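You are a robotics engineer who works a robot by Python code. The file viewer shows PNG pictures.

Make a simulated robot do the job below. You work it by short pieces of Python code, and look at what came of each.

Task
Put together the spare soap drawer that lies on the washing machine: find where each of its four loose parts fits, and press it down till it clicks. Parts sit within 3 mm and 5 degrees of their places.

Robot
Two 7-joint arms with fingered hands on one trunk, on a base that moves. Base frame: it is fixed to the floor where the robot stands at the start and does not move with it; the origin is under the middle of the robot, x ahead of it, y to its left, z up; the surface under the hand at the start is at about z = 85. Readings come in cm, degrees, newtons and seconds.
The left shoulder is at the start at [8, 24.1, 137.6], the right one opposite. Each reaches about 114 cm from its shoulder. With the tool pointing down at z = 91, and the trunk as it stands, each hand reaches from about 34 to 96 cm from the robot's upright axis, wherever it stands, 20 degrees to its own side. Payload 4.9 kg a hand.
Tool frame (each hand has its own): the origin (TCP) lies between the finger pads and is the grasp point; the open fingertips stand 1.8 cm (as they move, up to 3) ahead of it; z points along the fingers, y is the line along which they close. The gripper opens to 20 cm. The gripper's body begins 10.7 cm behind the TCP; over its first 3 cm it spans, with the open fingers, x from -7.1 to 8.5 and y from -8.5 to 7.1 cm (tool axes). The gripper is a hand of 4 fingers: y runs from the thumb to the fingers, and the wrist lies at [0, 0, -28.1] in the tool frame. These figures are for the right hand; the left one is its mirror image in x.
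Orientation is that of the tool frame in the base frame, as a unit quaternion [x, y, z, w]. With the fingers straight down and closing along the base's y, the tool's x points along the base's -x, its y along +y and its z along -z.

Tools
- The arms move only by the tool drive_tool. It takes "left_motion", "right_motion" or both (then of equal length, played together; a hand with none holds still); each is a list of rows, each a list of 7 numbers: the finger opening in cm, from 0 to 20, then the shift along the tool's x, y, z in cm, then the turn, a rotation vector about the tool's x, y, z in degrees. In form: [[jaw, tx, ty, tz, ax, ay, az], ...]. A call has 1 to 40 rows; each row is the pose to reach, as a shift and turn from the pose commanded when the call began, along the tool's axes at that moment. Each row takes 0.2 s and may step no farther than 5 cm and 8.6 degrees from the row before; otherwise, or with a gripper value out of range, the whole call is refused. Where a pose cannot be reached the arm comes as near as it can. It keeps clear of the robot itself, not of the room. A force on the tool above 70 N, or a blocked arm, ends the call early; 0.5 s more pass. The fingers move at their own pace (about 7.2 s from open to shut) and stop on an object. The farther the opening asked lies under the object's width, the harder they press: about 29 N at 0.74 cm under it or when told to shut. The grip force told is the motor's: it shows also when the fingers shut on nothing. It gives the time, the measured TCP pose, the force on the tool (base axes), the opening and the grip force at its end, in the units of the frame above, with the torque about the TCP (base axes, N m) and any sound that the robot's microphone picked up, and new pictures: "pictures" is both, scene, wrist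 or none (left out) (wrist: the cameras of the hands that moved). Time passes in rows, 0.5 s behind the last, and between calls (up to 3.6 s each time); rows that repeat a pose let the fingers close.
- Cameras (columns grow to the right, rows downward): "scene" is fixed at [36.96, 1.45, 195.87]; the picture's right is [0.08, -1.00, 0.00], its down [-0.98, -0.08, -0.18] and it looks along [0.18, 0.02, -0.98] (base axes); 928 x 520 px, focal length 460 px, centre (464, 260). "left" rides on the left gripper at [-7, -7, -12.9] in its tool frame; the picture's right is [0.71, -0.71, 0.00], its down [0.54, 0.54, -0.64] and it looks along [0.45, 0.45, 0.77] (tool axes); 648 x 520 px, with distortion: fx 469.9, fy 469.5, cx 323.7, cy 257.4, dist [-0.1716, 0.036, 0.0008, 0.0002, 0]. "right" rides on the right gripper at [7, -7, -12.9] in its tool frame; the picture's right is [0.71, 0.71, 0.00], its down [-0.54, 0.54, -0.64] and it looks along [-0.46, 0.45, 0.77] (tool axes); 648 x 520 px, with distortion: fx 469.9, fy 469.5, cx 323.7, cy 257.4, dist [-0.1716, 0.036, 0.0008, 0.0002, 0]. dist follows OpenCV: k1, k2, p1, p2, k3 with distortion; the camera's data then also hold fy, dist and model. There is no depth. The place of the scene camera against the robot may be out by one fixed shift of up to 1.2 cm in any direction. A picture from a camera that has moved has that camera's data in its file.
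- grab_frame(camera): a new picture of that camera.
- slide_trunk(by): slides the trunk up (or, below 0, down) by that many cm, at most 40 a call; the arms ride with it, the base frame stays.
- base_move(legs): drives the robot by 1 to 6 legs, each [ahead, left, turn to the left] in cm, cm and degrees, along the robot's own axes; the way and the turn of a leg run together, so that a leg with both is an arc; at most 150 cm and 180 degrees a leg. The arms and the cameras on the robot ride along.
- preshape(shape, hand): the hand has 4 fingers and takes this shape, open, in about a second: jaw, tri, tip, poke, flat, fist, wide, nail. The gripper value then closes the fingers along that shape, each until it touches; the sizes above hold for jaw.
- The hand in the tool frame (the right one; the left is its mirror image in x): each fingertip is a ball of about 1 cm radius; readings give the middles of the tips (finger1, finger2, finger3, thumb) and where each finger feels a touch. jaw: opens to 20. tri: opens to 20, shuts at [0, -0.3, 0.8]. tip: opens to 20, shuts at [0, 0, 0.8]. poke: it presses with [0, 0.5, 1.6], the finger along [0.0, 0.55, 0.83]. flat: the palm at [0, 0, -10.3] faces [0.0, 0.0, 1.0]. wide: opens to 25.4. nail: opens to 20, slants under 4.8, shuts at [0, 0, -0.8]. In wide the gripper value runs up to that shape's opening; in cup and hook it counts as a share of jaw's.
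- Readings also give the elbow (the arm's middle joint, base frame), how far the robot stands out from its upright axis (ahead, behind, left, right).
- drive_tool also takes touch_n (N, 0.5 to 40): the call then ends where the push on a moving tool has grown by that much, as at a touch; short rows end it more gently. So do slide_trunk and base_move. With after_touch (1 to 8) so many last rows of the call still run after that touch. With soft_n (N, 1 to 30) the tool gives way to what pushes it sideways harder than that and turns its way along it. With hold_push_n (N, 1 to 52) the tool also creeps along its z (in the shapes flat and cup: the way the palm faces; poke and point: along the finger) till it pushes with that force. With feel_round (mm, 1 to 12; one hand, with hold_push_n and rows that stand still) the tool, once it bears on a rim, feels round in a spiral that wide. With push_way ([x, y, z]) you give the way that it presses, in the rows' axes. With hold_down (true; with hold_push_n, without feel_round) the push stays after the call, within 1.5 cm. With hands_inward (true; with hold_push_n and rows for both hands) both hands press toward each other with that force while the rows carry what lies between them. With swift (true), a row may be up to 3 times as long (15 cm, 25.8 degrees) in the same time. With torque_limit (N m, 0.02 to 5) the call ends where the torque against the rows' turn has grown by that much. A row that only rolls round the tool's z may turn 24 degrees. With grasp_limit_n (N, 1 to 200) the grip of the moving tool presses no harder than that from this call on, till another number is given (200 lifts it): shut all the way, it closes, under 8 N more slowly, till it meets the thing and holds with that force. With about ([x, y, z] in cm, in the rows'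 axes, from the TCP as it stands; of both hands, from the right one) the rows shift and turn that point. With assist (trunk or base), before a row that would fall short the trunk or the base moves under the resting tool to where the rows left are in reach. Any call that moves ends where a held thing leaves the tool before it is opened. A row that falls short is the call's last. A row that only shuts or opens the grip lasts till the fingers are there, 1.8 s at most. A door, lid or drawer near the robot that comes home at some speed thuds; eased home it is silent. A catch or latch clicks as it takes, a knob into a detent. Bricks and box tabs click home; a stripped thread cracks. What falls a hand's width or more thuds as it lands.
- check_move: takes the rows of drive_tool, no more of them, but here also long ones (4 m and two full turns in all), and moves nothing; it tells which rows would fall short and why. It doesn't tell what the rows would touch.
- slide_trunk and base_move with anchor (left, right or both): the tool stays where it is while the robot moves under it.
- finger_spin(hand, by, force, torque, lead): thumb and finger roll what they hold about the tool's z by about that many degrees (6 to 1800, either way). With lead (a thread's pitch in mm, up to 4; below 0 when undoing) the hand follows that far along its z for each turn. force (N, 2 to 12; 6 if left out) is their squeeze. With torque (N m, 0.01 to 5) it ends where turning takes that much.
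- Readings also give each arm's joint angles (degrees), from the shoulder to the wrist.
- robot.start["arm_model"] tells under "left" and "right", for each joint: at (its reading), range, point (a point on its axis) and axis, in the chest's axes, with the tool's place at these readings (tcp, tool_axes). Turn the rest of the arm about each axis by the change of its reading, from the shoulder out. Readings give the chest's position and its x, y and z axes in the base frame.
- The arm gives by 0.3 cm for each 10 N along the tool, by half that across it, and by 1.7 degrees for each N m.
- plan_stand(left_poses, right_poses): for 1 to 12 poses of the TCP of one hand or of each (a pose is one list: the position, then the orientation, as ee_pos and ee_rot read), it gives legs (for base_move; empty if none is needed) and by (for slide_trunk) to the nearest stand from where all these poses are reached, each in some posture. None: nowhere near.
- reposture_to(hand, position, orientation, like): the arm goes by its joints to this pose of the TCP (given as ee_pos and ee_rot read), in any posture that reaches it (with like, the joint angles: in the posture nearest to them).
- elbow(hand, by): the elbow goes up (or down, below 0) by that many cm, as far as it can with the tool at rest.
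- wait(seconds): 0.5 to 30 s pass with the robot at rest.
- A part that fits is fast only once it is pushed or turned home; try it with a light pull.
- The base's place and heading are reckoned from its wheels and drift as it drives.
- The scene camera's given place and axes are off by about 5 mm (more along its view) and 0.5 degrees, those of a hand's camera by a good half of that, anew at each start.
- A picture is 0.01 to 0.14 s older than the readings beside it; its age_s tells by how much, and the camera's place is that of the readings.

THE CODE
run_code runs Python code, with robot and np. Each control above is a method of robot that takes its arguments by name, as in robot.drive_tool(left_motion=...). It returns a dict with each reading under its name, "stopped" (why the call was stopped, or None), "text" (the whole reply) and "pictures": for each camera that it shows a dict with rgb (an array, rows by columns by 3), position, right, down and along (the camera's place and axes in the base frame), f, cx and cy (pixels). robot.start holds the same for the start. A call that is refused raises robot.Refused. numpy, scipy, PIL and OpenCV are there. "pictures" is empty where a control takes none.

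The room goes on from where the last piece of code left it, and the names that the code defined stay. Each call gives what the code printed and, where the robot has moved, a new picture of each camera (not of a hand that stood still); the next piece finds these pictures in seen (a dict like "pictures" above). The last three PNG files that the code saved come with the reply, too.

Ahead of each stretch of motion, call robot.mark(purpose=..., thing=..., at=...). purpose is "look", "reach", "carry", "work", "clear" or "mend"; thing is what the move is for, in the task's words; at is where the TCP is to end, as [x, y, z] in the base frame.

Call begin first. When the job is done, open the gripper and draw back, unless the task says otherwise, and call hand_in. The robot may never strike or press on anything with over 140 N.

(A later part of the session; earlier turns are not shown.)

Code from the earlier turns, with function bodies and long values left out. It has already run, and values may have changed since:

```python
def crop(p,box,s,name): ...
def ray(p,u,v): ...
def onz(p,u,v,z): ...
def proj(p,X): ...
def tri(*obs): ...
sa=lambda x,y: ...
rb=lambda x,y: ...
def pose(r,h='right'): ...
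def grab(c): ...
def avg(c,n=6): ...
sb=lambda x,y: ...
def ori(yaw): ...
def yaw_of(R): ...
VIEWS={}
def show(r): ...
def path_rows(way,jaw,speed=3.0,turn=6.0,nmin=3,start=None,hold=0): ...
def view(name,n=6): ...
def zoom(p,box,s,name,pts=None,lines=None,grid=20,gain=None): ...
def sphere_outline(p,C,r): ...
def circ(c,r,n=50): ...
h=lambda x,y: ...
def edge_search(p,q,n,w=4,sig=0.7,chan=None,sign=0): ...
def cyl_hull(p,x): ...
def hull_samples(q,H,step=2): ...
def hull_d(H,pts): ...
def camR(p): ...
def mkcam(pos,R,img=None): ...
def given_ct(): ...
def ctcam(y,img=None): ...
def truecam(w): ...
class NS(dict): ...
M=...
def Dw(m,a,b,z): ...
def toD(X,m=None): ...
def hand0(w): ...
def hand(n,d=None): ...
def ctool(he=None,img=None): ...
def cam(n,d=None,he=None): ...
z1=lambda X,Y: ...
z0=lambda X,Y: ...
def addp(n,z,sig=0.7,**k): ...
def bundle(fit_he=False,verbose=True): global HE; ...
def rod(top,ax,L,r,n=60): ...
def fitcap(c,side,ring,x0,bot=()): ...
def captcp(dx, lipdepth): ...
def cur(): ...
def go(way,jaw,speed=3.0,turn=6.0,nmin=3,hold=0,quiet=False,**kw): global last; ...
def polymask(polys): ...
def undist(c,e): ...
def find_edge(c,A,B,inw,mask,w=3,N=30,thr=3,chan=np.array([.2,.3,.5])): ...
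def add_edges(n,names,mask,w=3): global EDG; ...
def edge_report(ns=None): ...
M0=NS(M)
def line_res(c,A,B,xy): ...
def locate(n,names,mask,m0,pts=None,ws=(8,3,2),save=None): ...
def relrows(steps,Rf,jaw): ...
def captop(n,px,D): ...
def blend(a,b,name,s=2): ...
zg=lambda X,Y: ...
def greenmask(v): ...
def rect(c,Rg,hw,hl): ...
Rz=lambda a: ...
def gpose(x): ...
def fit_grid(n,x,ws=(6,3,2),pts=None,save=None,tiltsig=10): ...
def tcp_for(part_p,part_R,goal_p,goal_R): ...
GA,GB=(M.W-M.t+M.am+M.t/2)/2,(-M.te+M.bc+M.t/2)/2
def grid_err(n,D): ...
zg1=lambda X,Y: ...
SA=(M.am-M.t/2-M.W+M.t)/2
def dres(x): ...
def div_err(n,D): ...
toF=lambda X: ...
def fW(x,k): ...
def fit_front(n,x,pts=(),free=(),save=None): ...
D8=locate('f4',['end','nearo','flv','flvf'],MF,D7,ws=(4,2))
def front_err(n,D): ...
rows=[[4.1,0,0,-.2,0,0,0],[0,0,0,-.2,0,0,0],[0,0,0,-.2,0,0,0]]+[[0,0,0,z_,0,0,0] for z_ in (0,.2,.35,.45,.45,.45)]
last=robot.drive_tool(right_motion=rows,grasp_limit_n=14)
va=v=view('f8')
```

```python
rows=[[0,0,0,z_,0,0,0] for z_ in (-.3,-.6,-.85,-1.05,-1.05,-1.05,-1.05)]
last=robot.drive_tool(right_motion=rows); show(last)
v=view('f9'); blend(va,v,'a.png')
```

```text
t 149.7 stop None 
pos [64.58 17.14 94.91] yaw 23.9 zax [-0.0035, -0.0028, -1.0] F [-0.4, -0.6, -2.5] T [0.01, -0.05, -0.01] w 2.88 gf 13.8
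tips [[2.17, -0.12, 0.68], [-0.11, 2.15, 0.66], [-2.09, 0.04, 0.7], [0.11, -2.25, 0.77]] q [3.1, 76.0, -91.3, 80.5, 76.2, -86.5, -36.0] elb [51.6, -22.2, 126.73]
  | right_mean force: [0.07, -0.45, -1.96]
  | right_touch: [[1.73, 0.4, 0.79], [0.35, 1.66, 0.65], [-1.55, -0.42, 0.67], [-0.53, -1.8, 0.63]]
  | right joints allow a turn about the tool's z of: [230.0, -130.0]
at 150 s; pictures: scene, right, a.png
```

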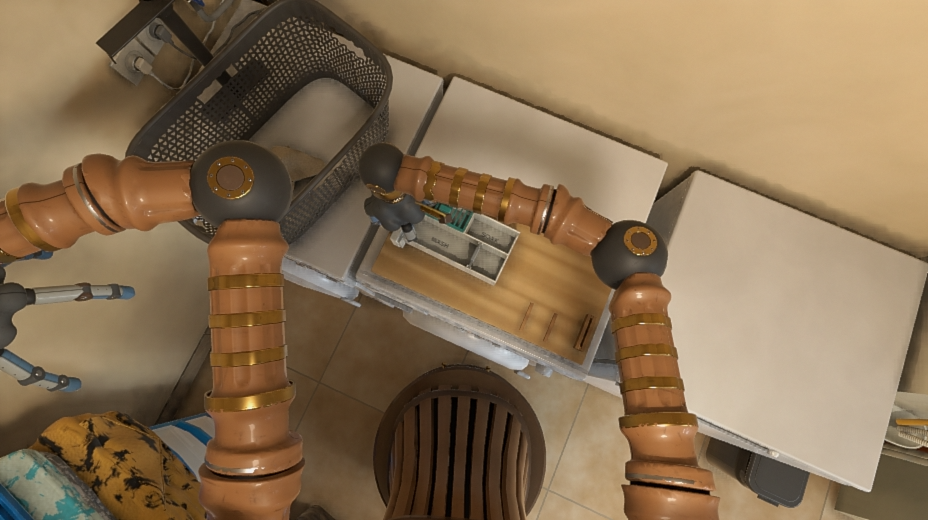

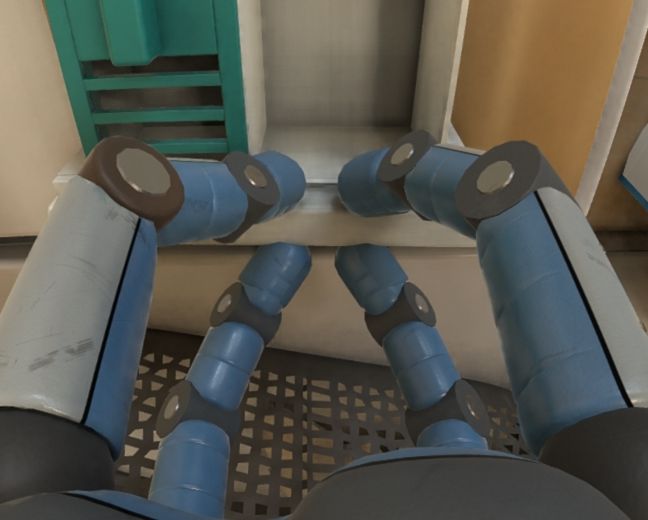

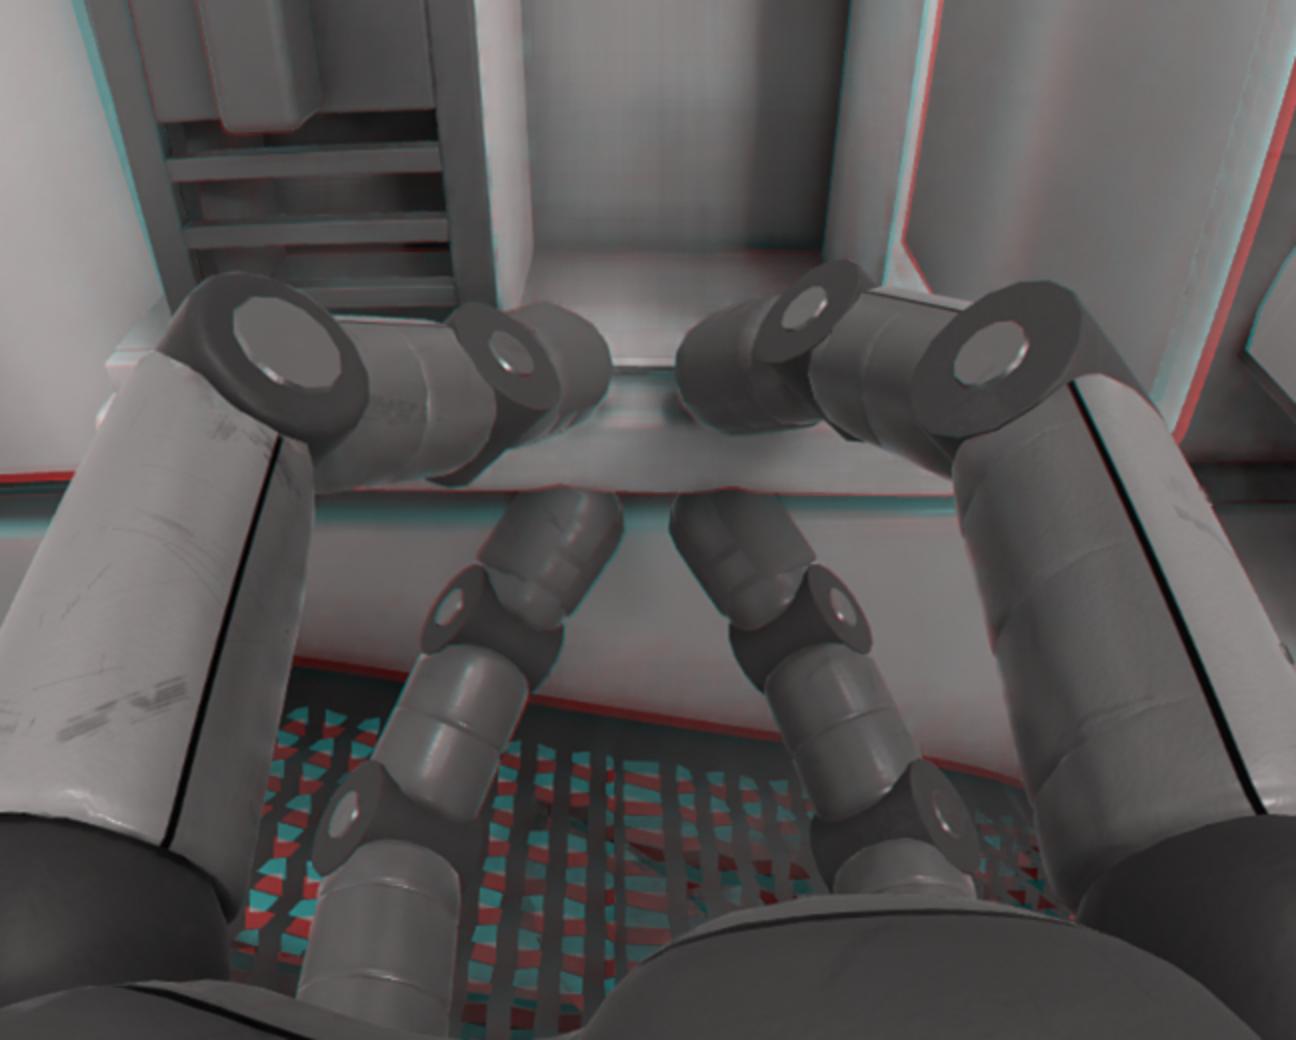

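```python
robot.mark(purpose='clear',thing='front panel of the soap drawer',at=[64.6,17.2,96.8])
last=robot.drive_tool(right_motion=[[0,0,0,.22,0,0,0],[0,0,0,.4,0,0,0],[3.9,0,0,.4,0,0,0]],grasp_limit_n=6); show(last)
if 'heard' not in last['text']:
    p,R=pose(last)
    tgt=Dw(D8,GA,GB,94.0)-R.apply(np.array(last['right_fingertips'][3])*[1,1,0])+[0,0,1.85]
    robot.mark(purpose='work',thing='green grid of the soap drawer',at=list(tgt))
    go([(p+[0,0,1.8],R),((p+tgt)/2+[0,0,2.2],R),(tgt+[0,0,1.0],R)],3.9,speed=1.2)
    p,R=pose(last); dz=p[2]-tgt[2]
    last=robot.drive_tool(right_motion=[[3.9,0,0,z_,0,0,0] for z_ in (.4,.75,dz,dz+.2,dz+.35,dz+.5,dz+.5,dz+.5)],touch_n=12); show(last)
    v=view('e1')
```

```text
t 151.5 stop None 
pos [64.65 17.28 94.64] yaw 24.13 zax [-0.0031, -0.0047, -1.0] F [-0.9, -0.4, 0.3] T [0.01, 0.0, 0.04] w 3.9 gf 0.2
tips [[2.76, -0.11, 0.7], [-0.03, 2.84, 0.85], [-2.85, 0.01, 0.68], [0.06, -2.73, 0.83]] q [3.0, 75.8, -91.4, 80.2, 76.1, -86.5, -36.1] elb [51.42, -21.96, 126.77]
  | right_touch: [-, -, -, [-0.56, -3.28, 1.71]]
  | right joints allow a turn about the tool's z of: [230.0, -130.0]
t 153.8 stop None 
pos [66.   11.21 96.77] yaw 23.9 zax [-0.0039, -0.0008, -1.0] F [0.1, 0.1, -0.5] T [-0.03, -0.02, -0.01] w 3.83 gf 0.0
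tips [[2.83, 0.09, 0.8], [-0.06, 2.91, 0.79], [-2.84, -0.01, 0.84], [0.04, -2.93, 0.73]] q [10.6, 77.3, -91.7, 86.4, 77.3, -87.7, -37.7] elb [51.64, -27.98, 128.01]
  | right joints allow a turn about the tool's z of: [220.0, -130.0]
t 155.5 stop stopped in row 6 (right hand): the force on the tool changed by as much as was asked; the commanded pose now lies on the row's line, as far along as the tool got 
pos [65.79 11.13 96.14] yaw 24.13 zax [0.0053, -0.0152, -0.9999] F [2.1, 2.8, 3.6] T [-0.11, -0.11, 0.07] w 3.71 gf 0.1
tips [[2.83, 0.09, 0.8], [-0.06, 2.91, 0.79], [-2.84, -0.01, 0.84], [-0.07, -2.84, 0.88]] q [10.4, 77.0, -92.0, 86.3, 76.4, -87.8, -37.6] elb [51.63, -27.95, 127.83]
  | right_touch: [-, -, -, [-0.09, -3.11, 1.94]]
  | right joints allow a turn about the tool's z of: [220.0, -130.0]
  | stopped in row 6 (right hand): the force on the tool changed by as much as was asked; the commanded pose now lies on the row's line, as far along as the tool got
at 155 s; pictures: scene, right
```

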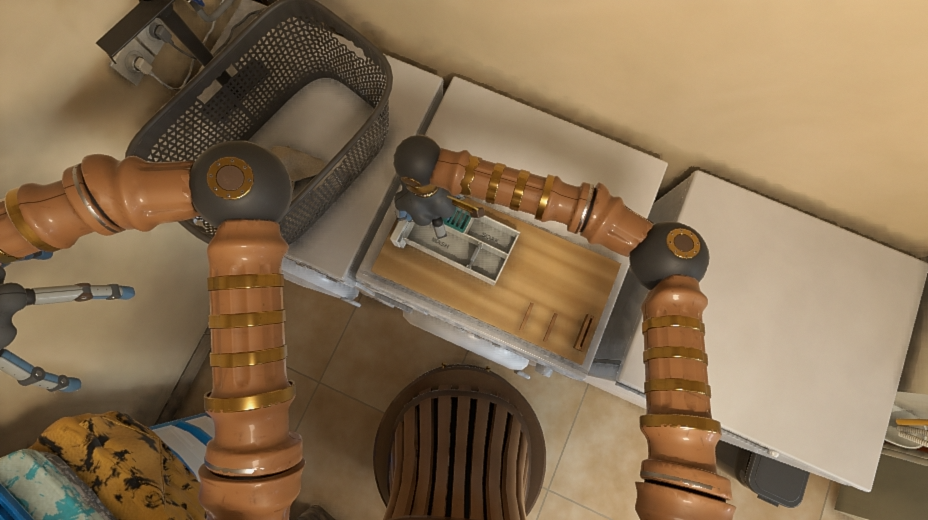

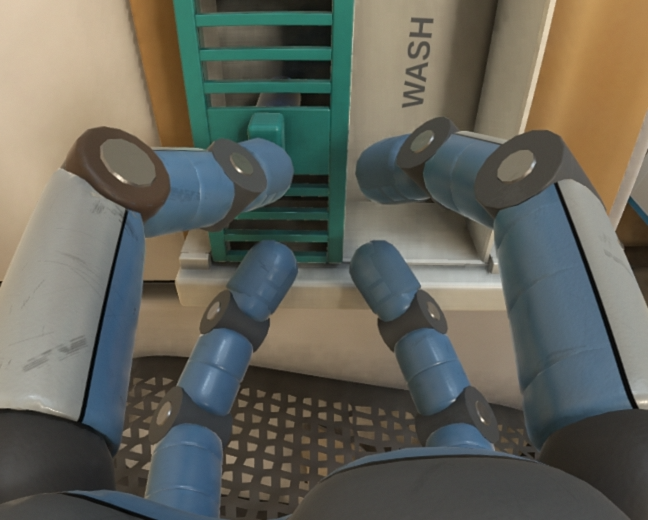

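```python
p,R=pose(last)
robot.mark(purpose='clear',thing='soap drawer',at=[57,-22,112])
rows=path_rows([(p+[-.4,-1.2,4.5],ori(24)),([57,-22,112],ori(24))],20,speed=3.0)
rows[0][0]=3.9
last=robot.drive_tool(right_motion=rows); show(last)
v=view('e2'); S6=avg('scene'); crop(S6,(370,165,540,305),7,'a.png'); zoom(v,(170,100,470,420),4,'b.png',grid=50)
zoom(VIEWS['e1'],(160,200,520,330),4,'c.png',grid=50)
```

```text
t 159.7 stop None 
pos [ 57.34 -22.34 111.58] yaw 23.54 zax [-0.0122, 0.0097, -0.9999] F [0.0, 0.8, -0.2] T [0.01, -0.03, 0.03] w 19.88 gf 0.0
tips [[11.01, 0.06, 0.78], [0.04, 10.94, 0.76], [-10.93, -0.01, 0.86], [0.03, -10.87, 0.81]] q [55.0, 83.3, -82.6, 122.0, 88.8, -99.5, -47.2] elb [36.67, -58.09, 133.18]
  | right joints allow a turn about the tool's z of: [220.0, -120.0]
at 160 s; pictures: scene, right, a.png, b.png, c.png
```

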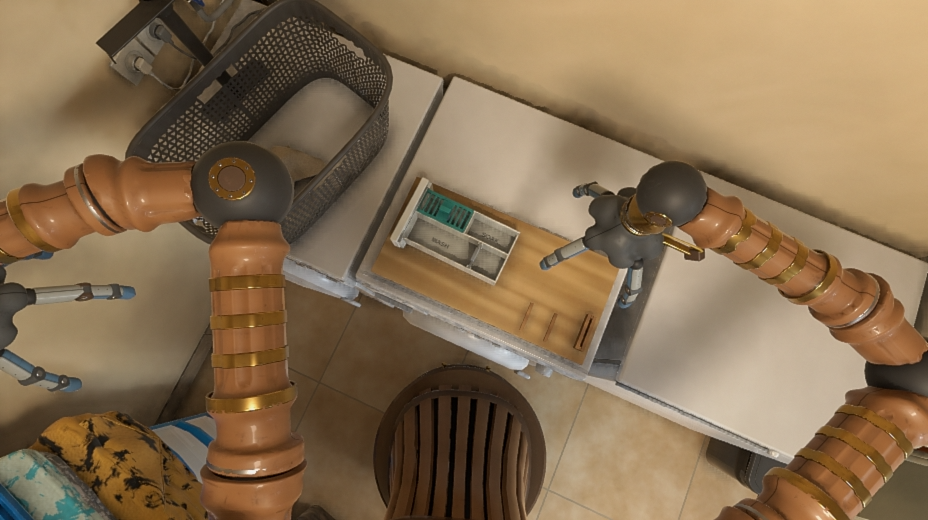

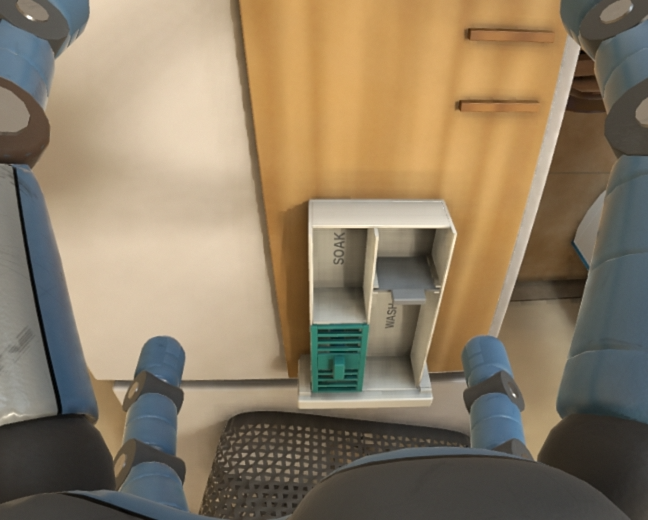

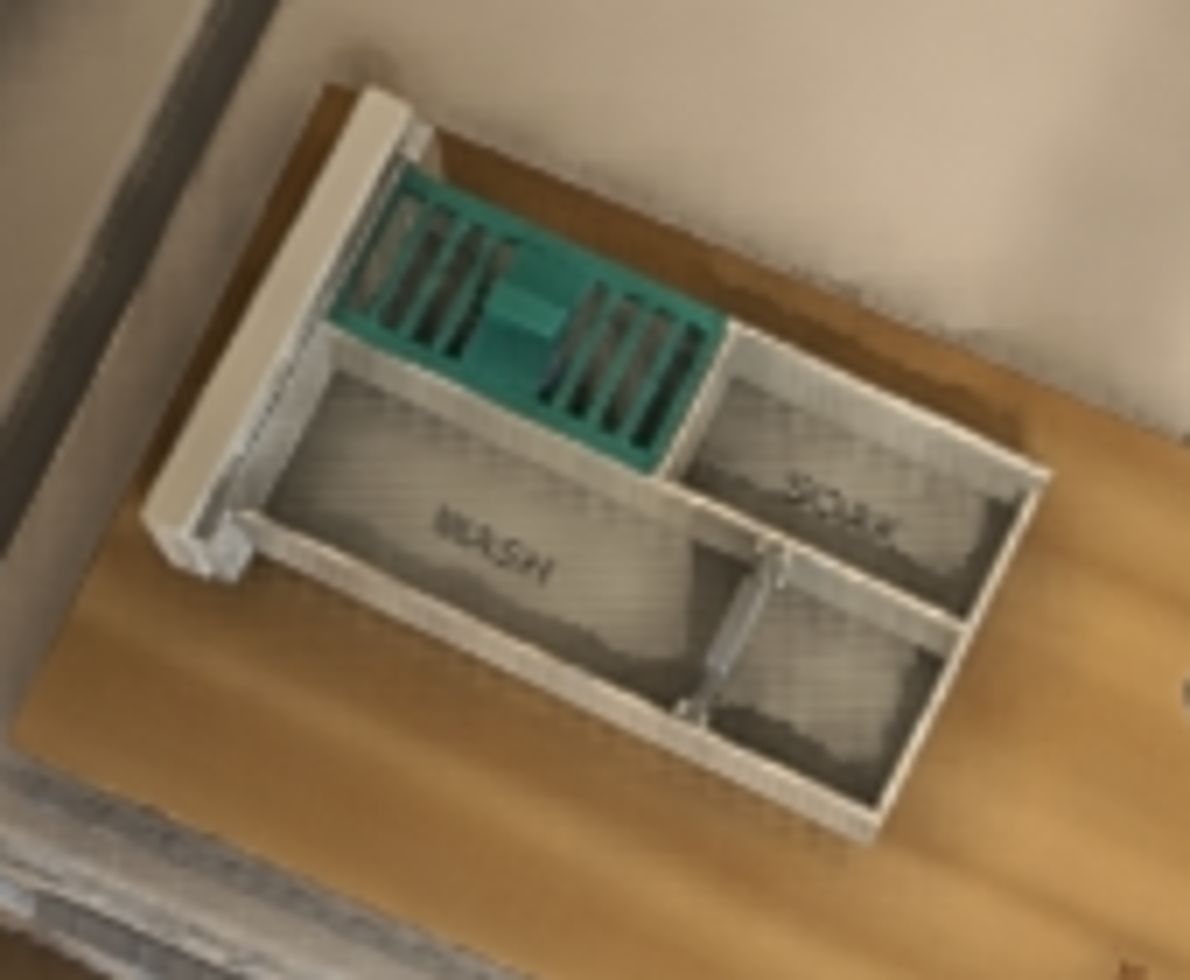

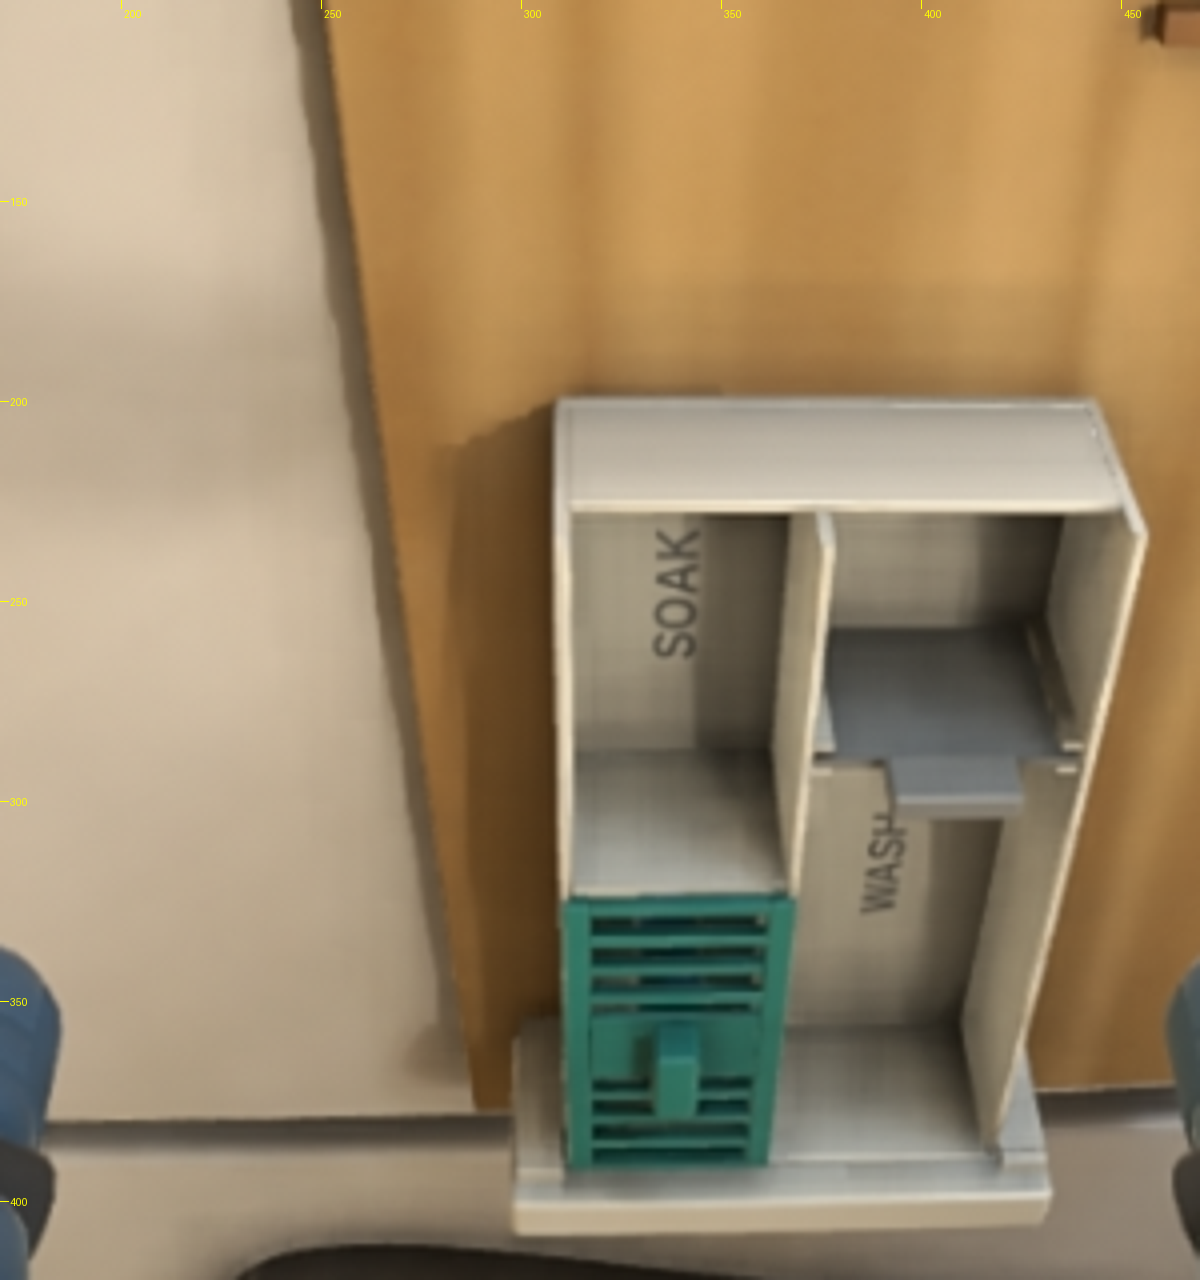

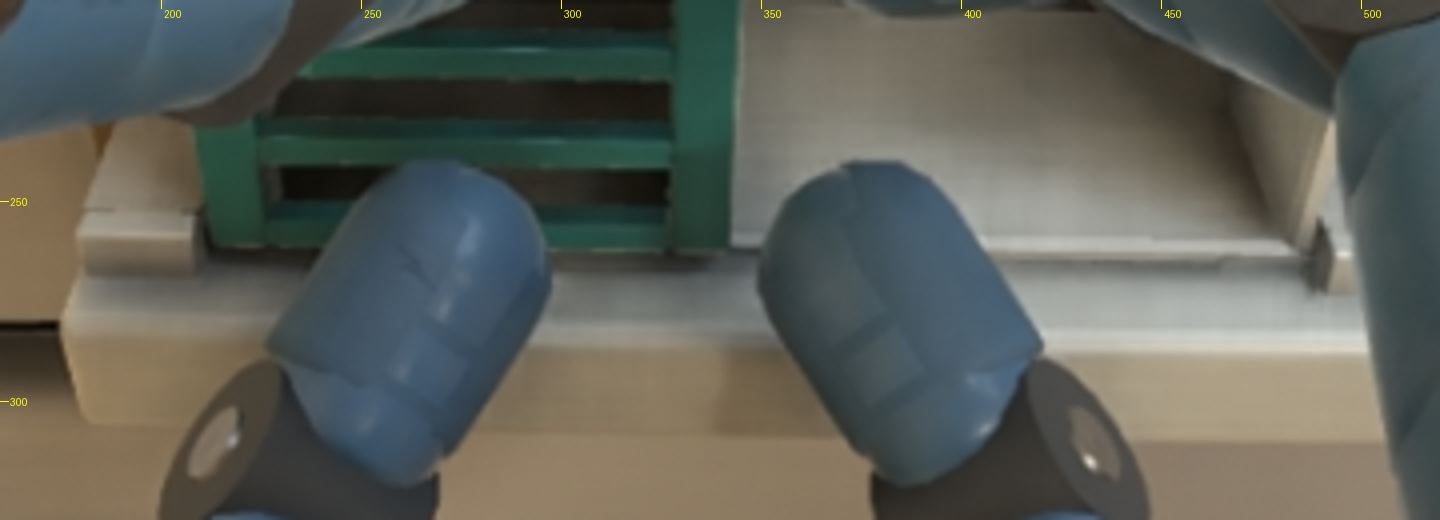

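```python
ze=lambda X,Y:(170+(X+.5)/4-.5,100+(Y+.5)/4-.5)
DF=locate('e2',['nearo','backb','backt','mid'],polymask([[(305,320),(372,320),(372,410),(290,410)]]),D8,ws=(5,2))
print('drawer moved',Dw(DF,0,-12,0)-Dw(M0,0,-12,0),DF.yaw-M0.yaw)
c=cam('e2')
print('grid corners',[toD(onz(c,*ze(*q),92.6),DF)-[GA,GB,0] for q in [(564,905),(796,902),(567,1167),(768,1164)]])
print('divider tab',toD(onz(c,*ze(957,806),93.7),DF)-[SA,M.bs,0])
print('front top corners',[toD(onz(c,*ze(*q),93.55),DF) for q in [(514,1237),(1046,1226)]])
```

```text
drawer [ 66.44  15.5  -21.9    0.01   0.01  -0.  ] nearo:27 0.10/0.37 backb:30 0.05/0.20 backt:30 -0.07/0.25 mid:13 -0.04/0.15
drawer moved [0.7 0.1 0. ] -2.4576858984011842
grid corners [array([ 2.95, -6.06, 92.6 ]), array([-2.96, -6.11, 92.6 ]), array([ 2.99,  5.72, 92.6 ]), array([-3.  ,  5.67, 92.6 ])]
divider tab [ 0.04 -0.1  93.7 ]
front top corners [array([ 8.07,  1.78, 93.55]), array([-8.22,  1.7 , 93.55])]
at 160 s; pictures: none, as the robot has not moved
```

Request:
hand_in()

```text
Handed in.
```

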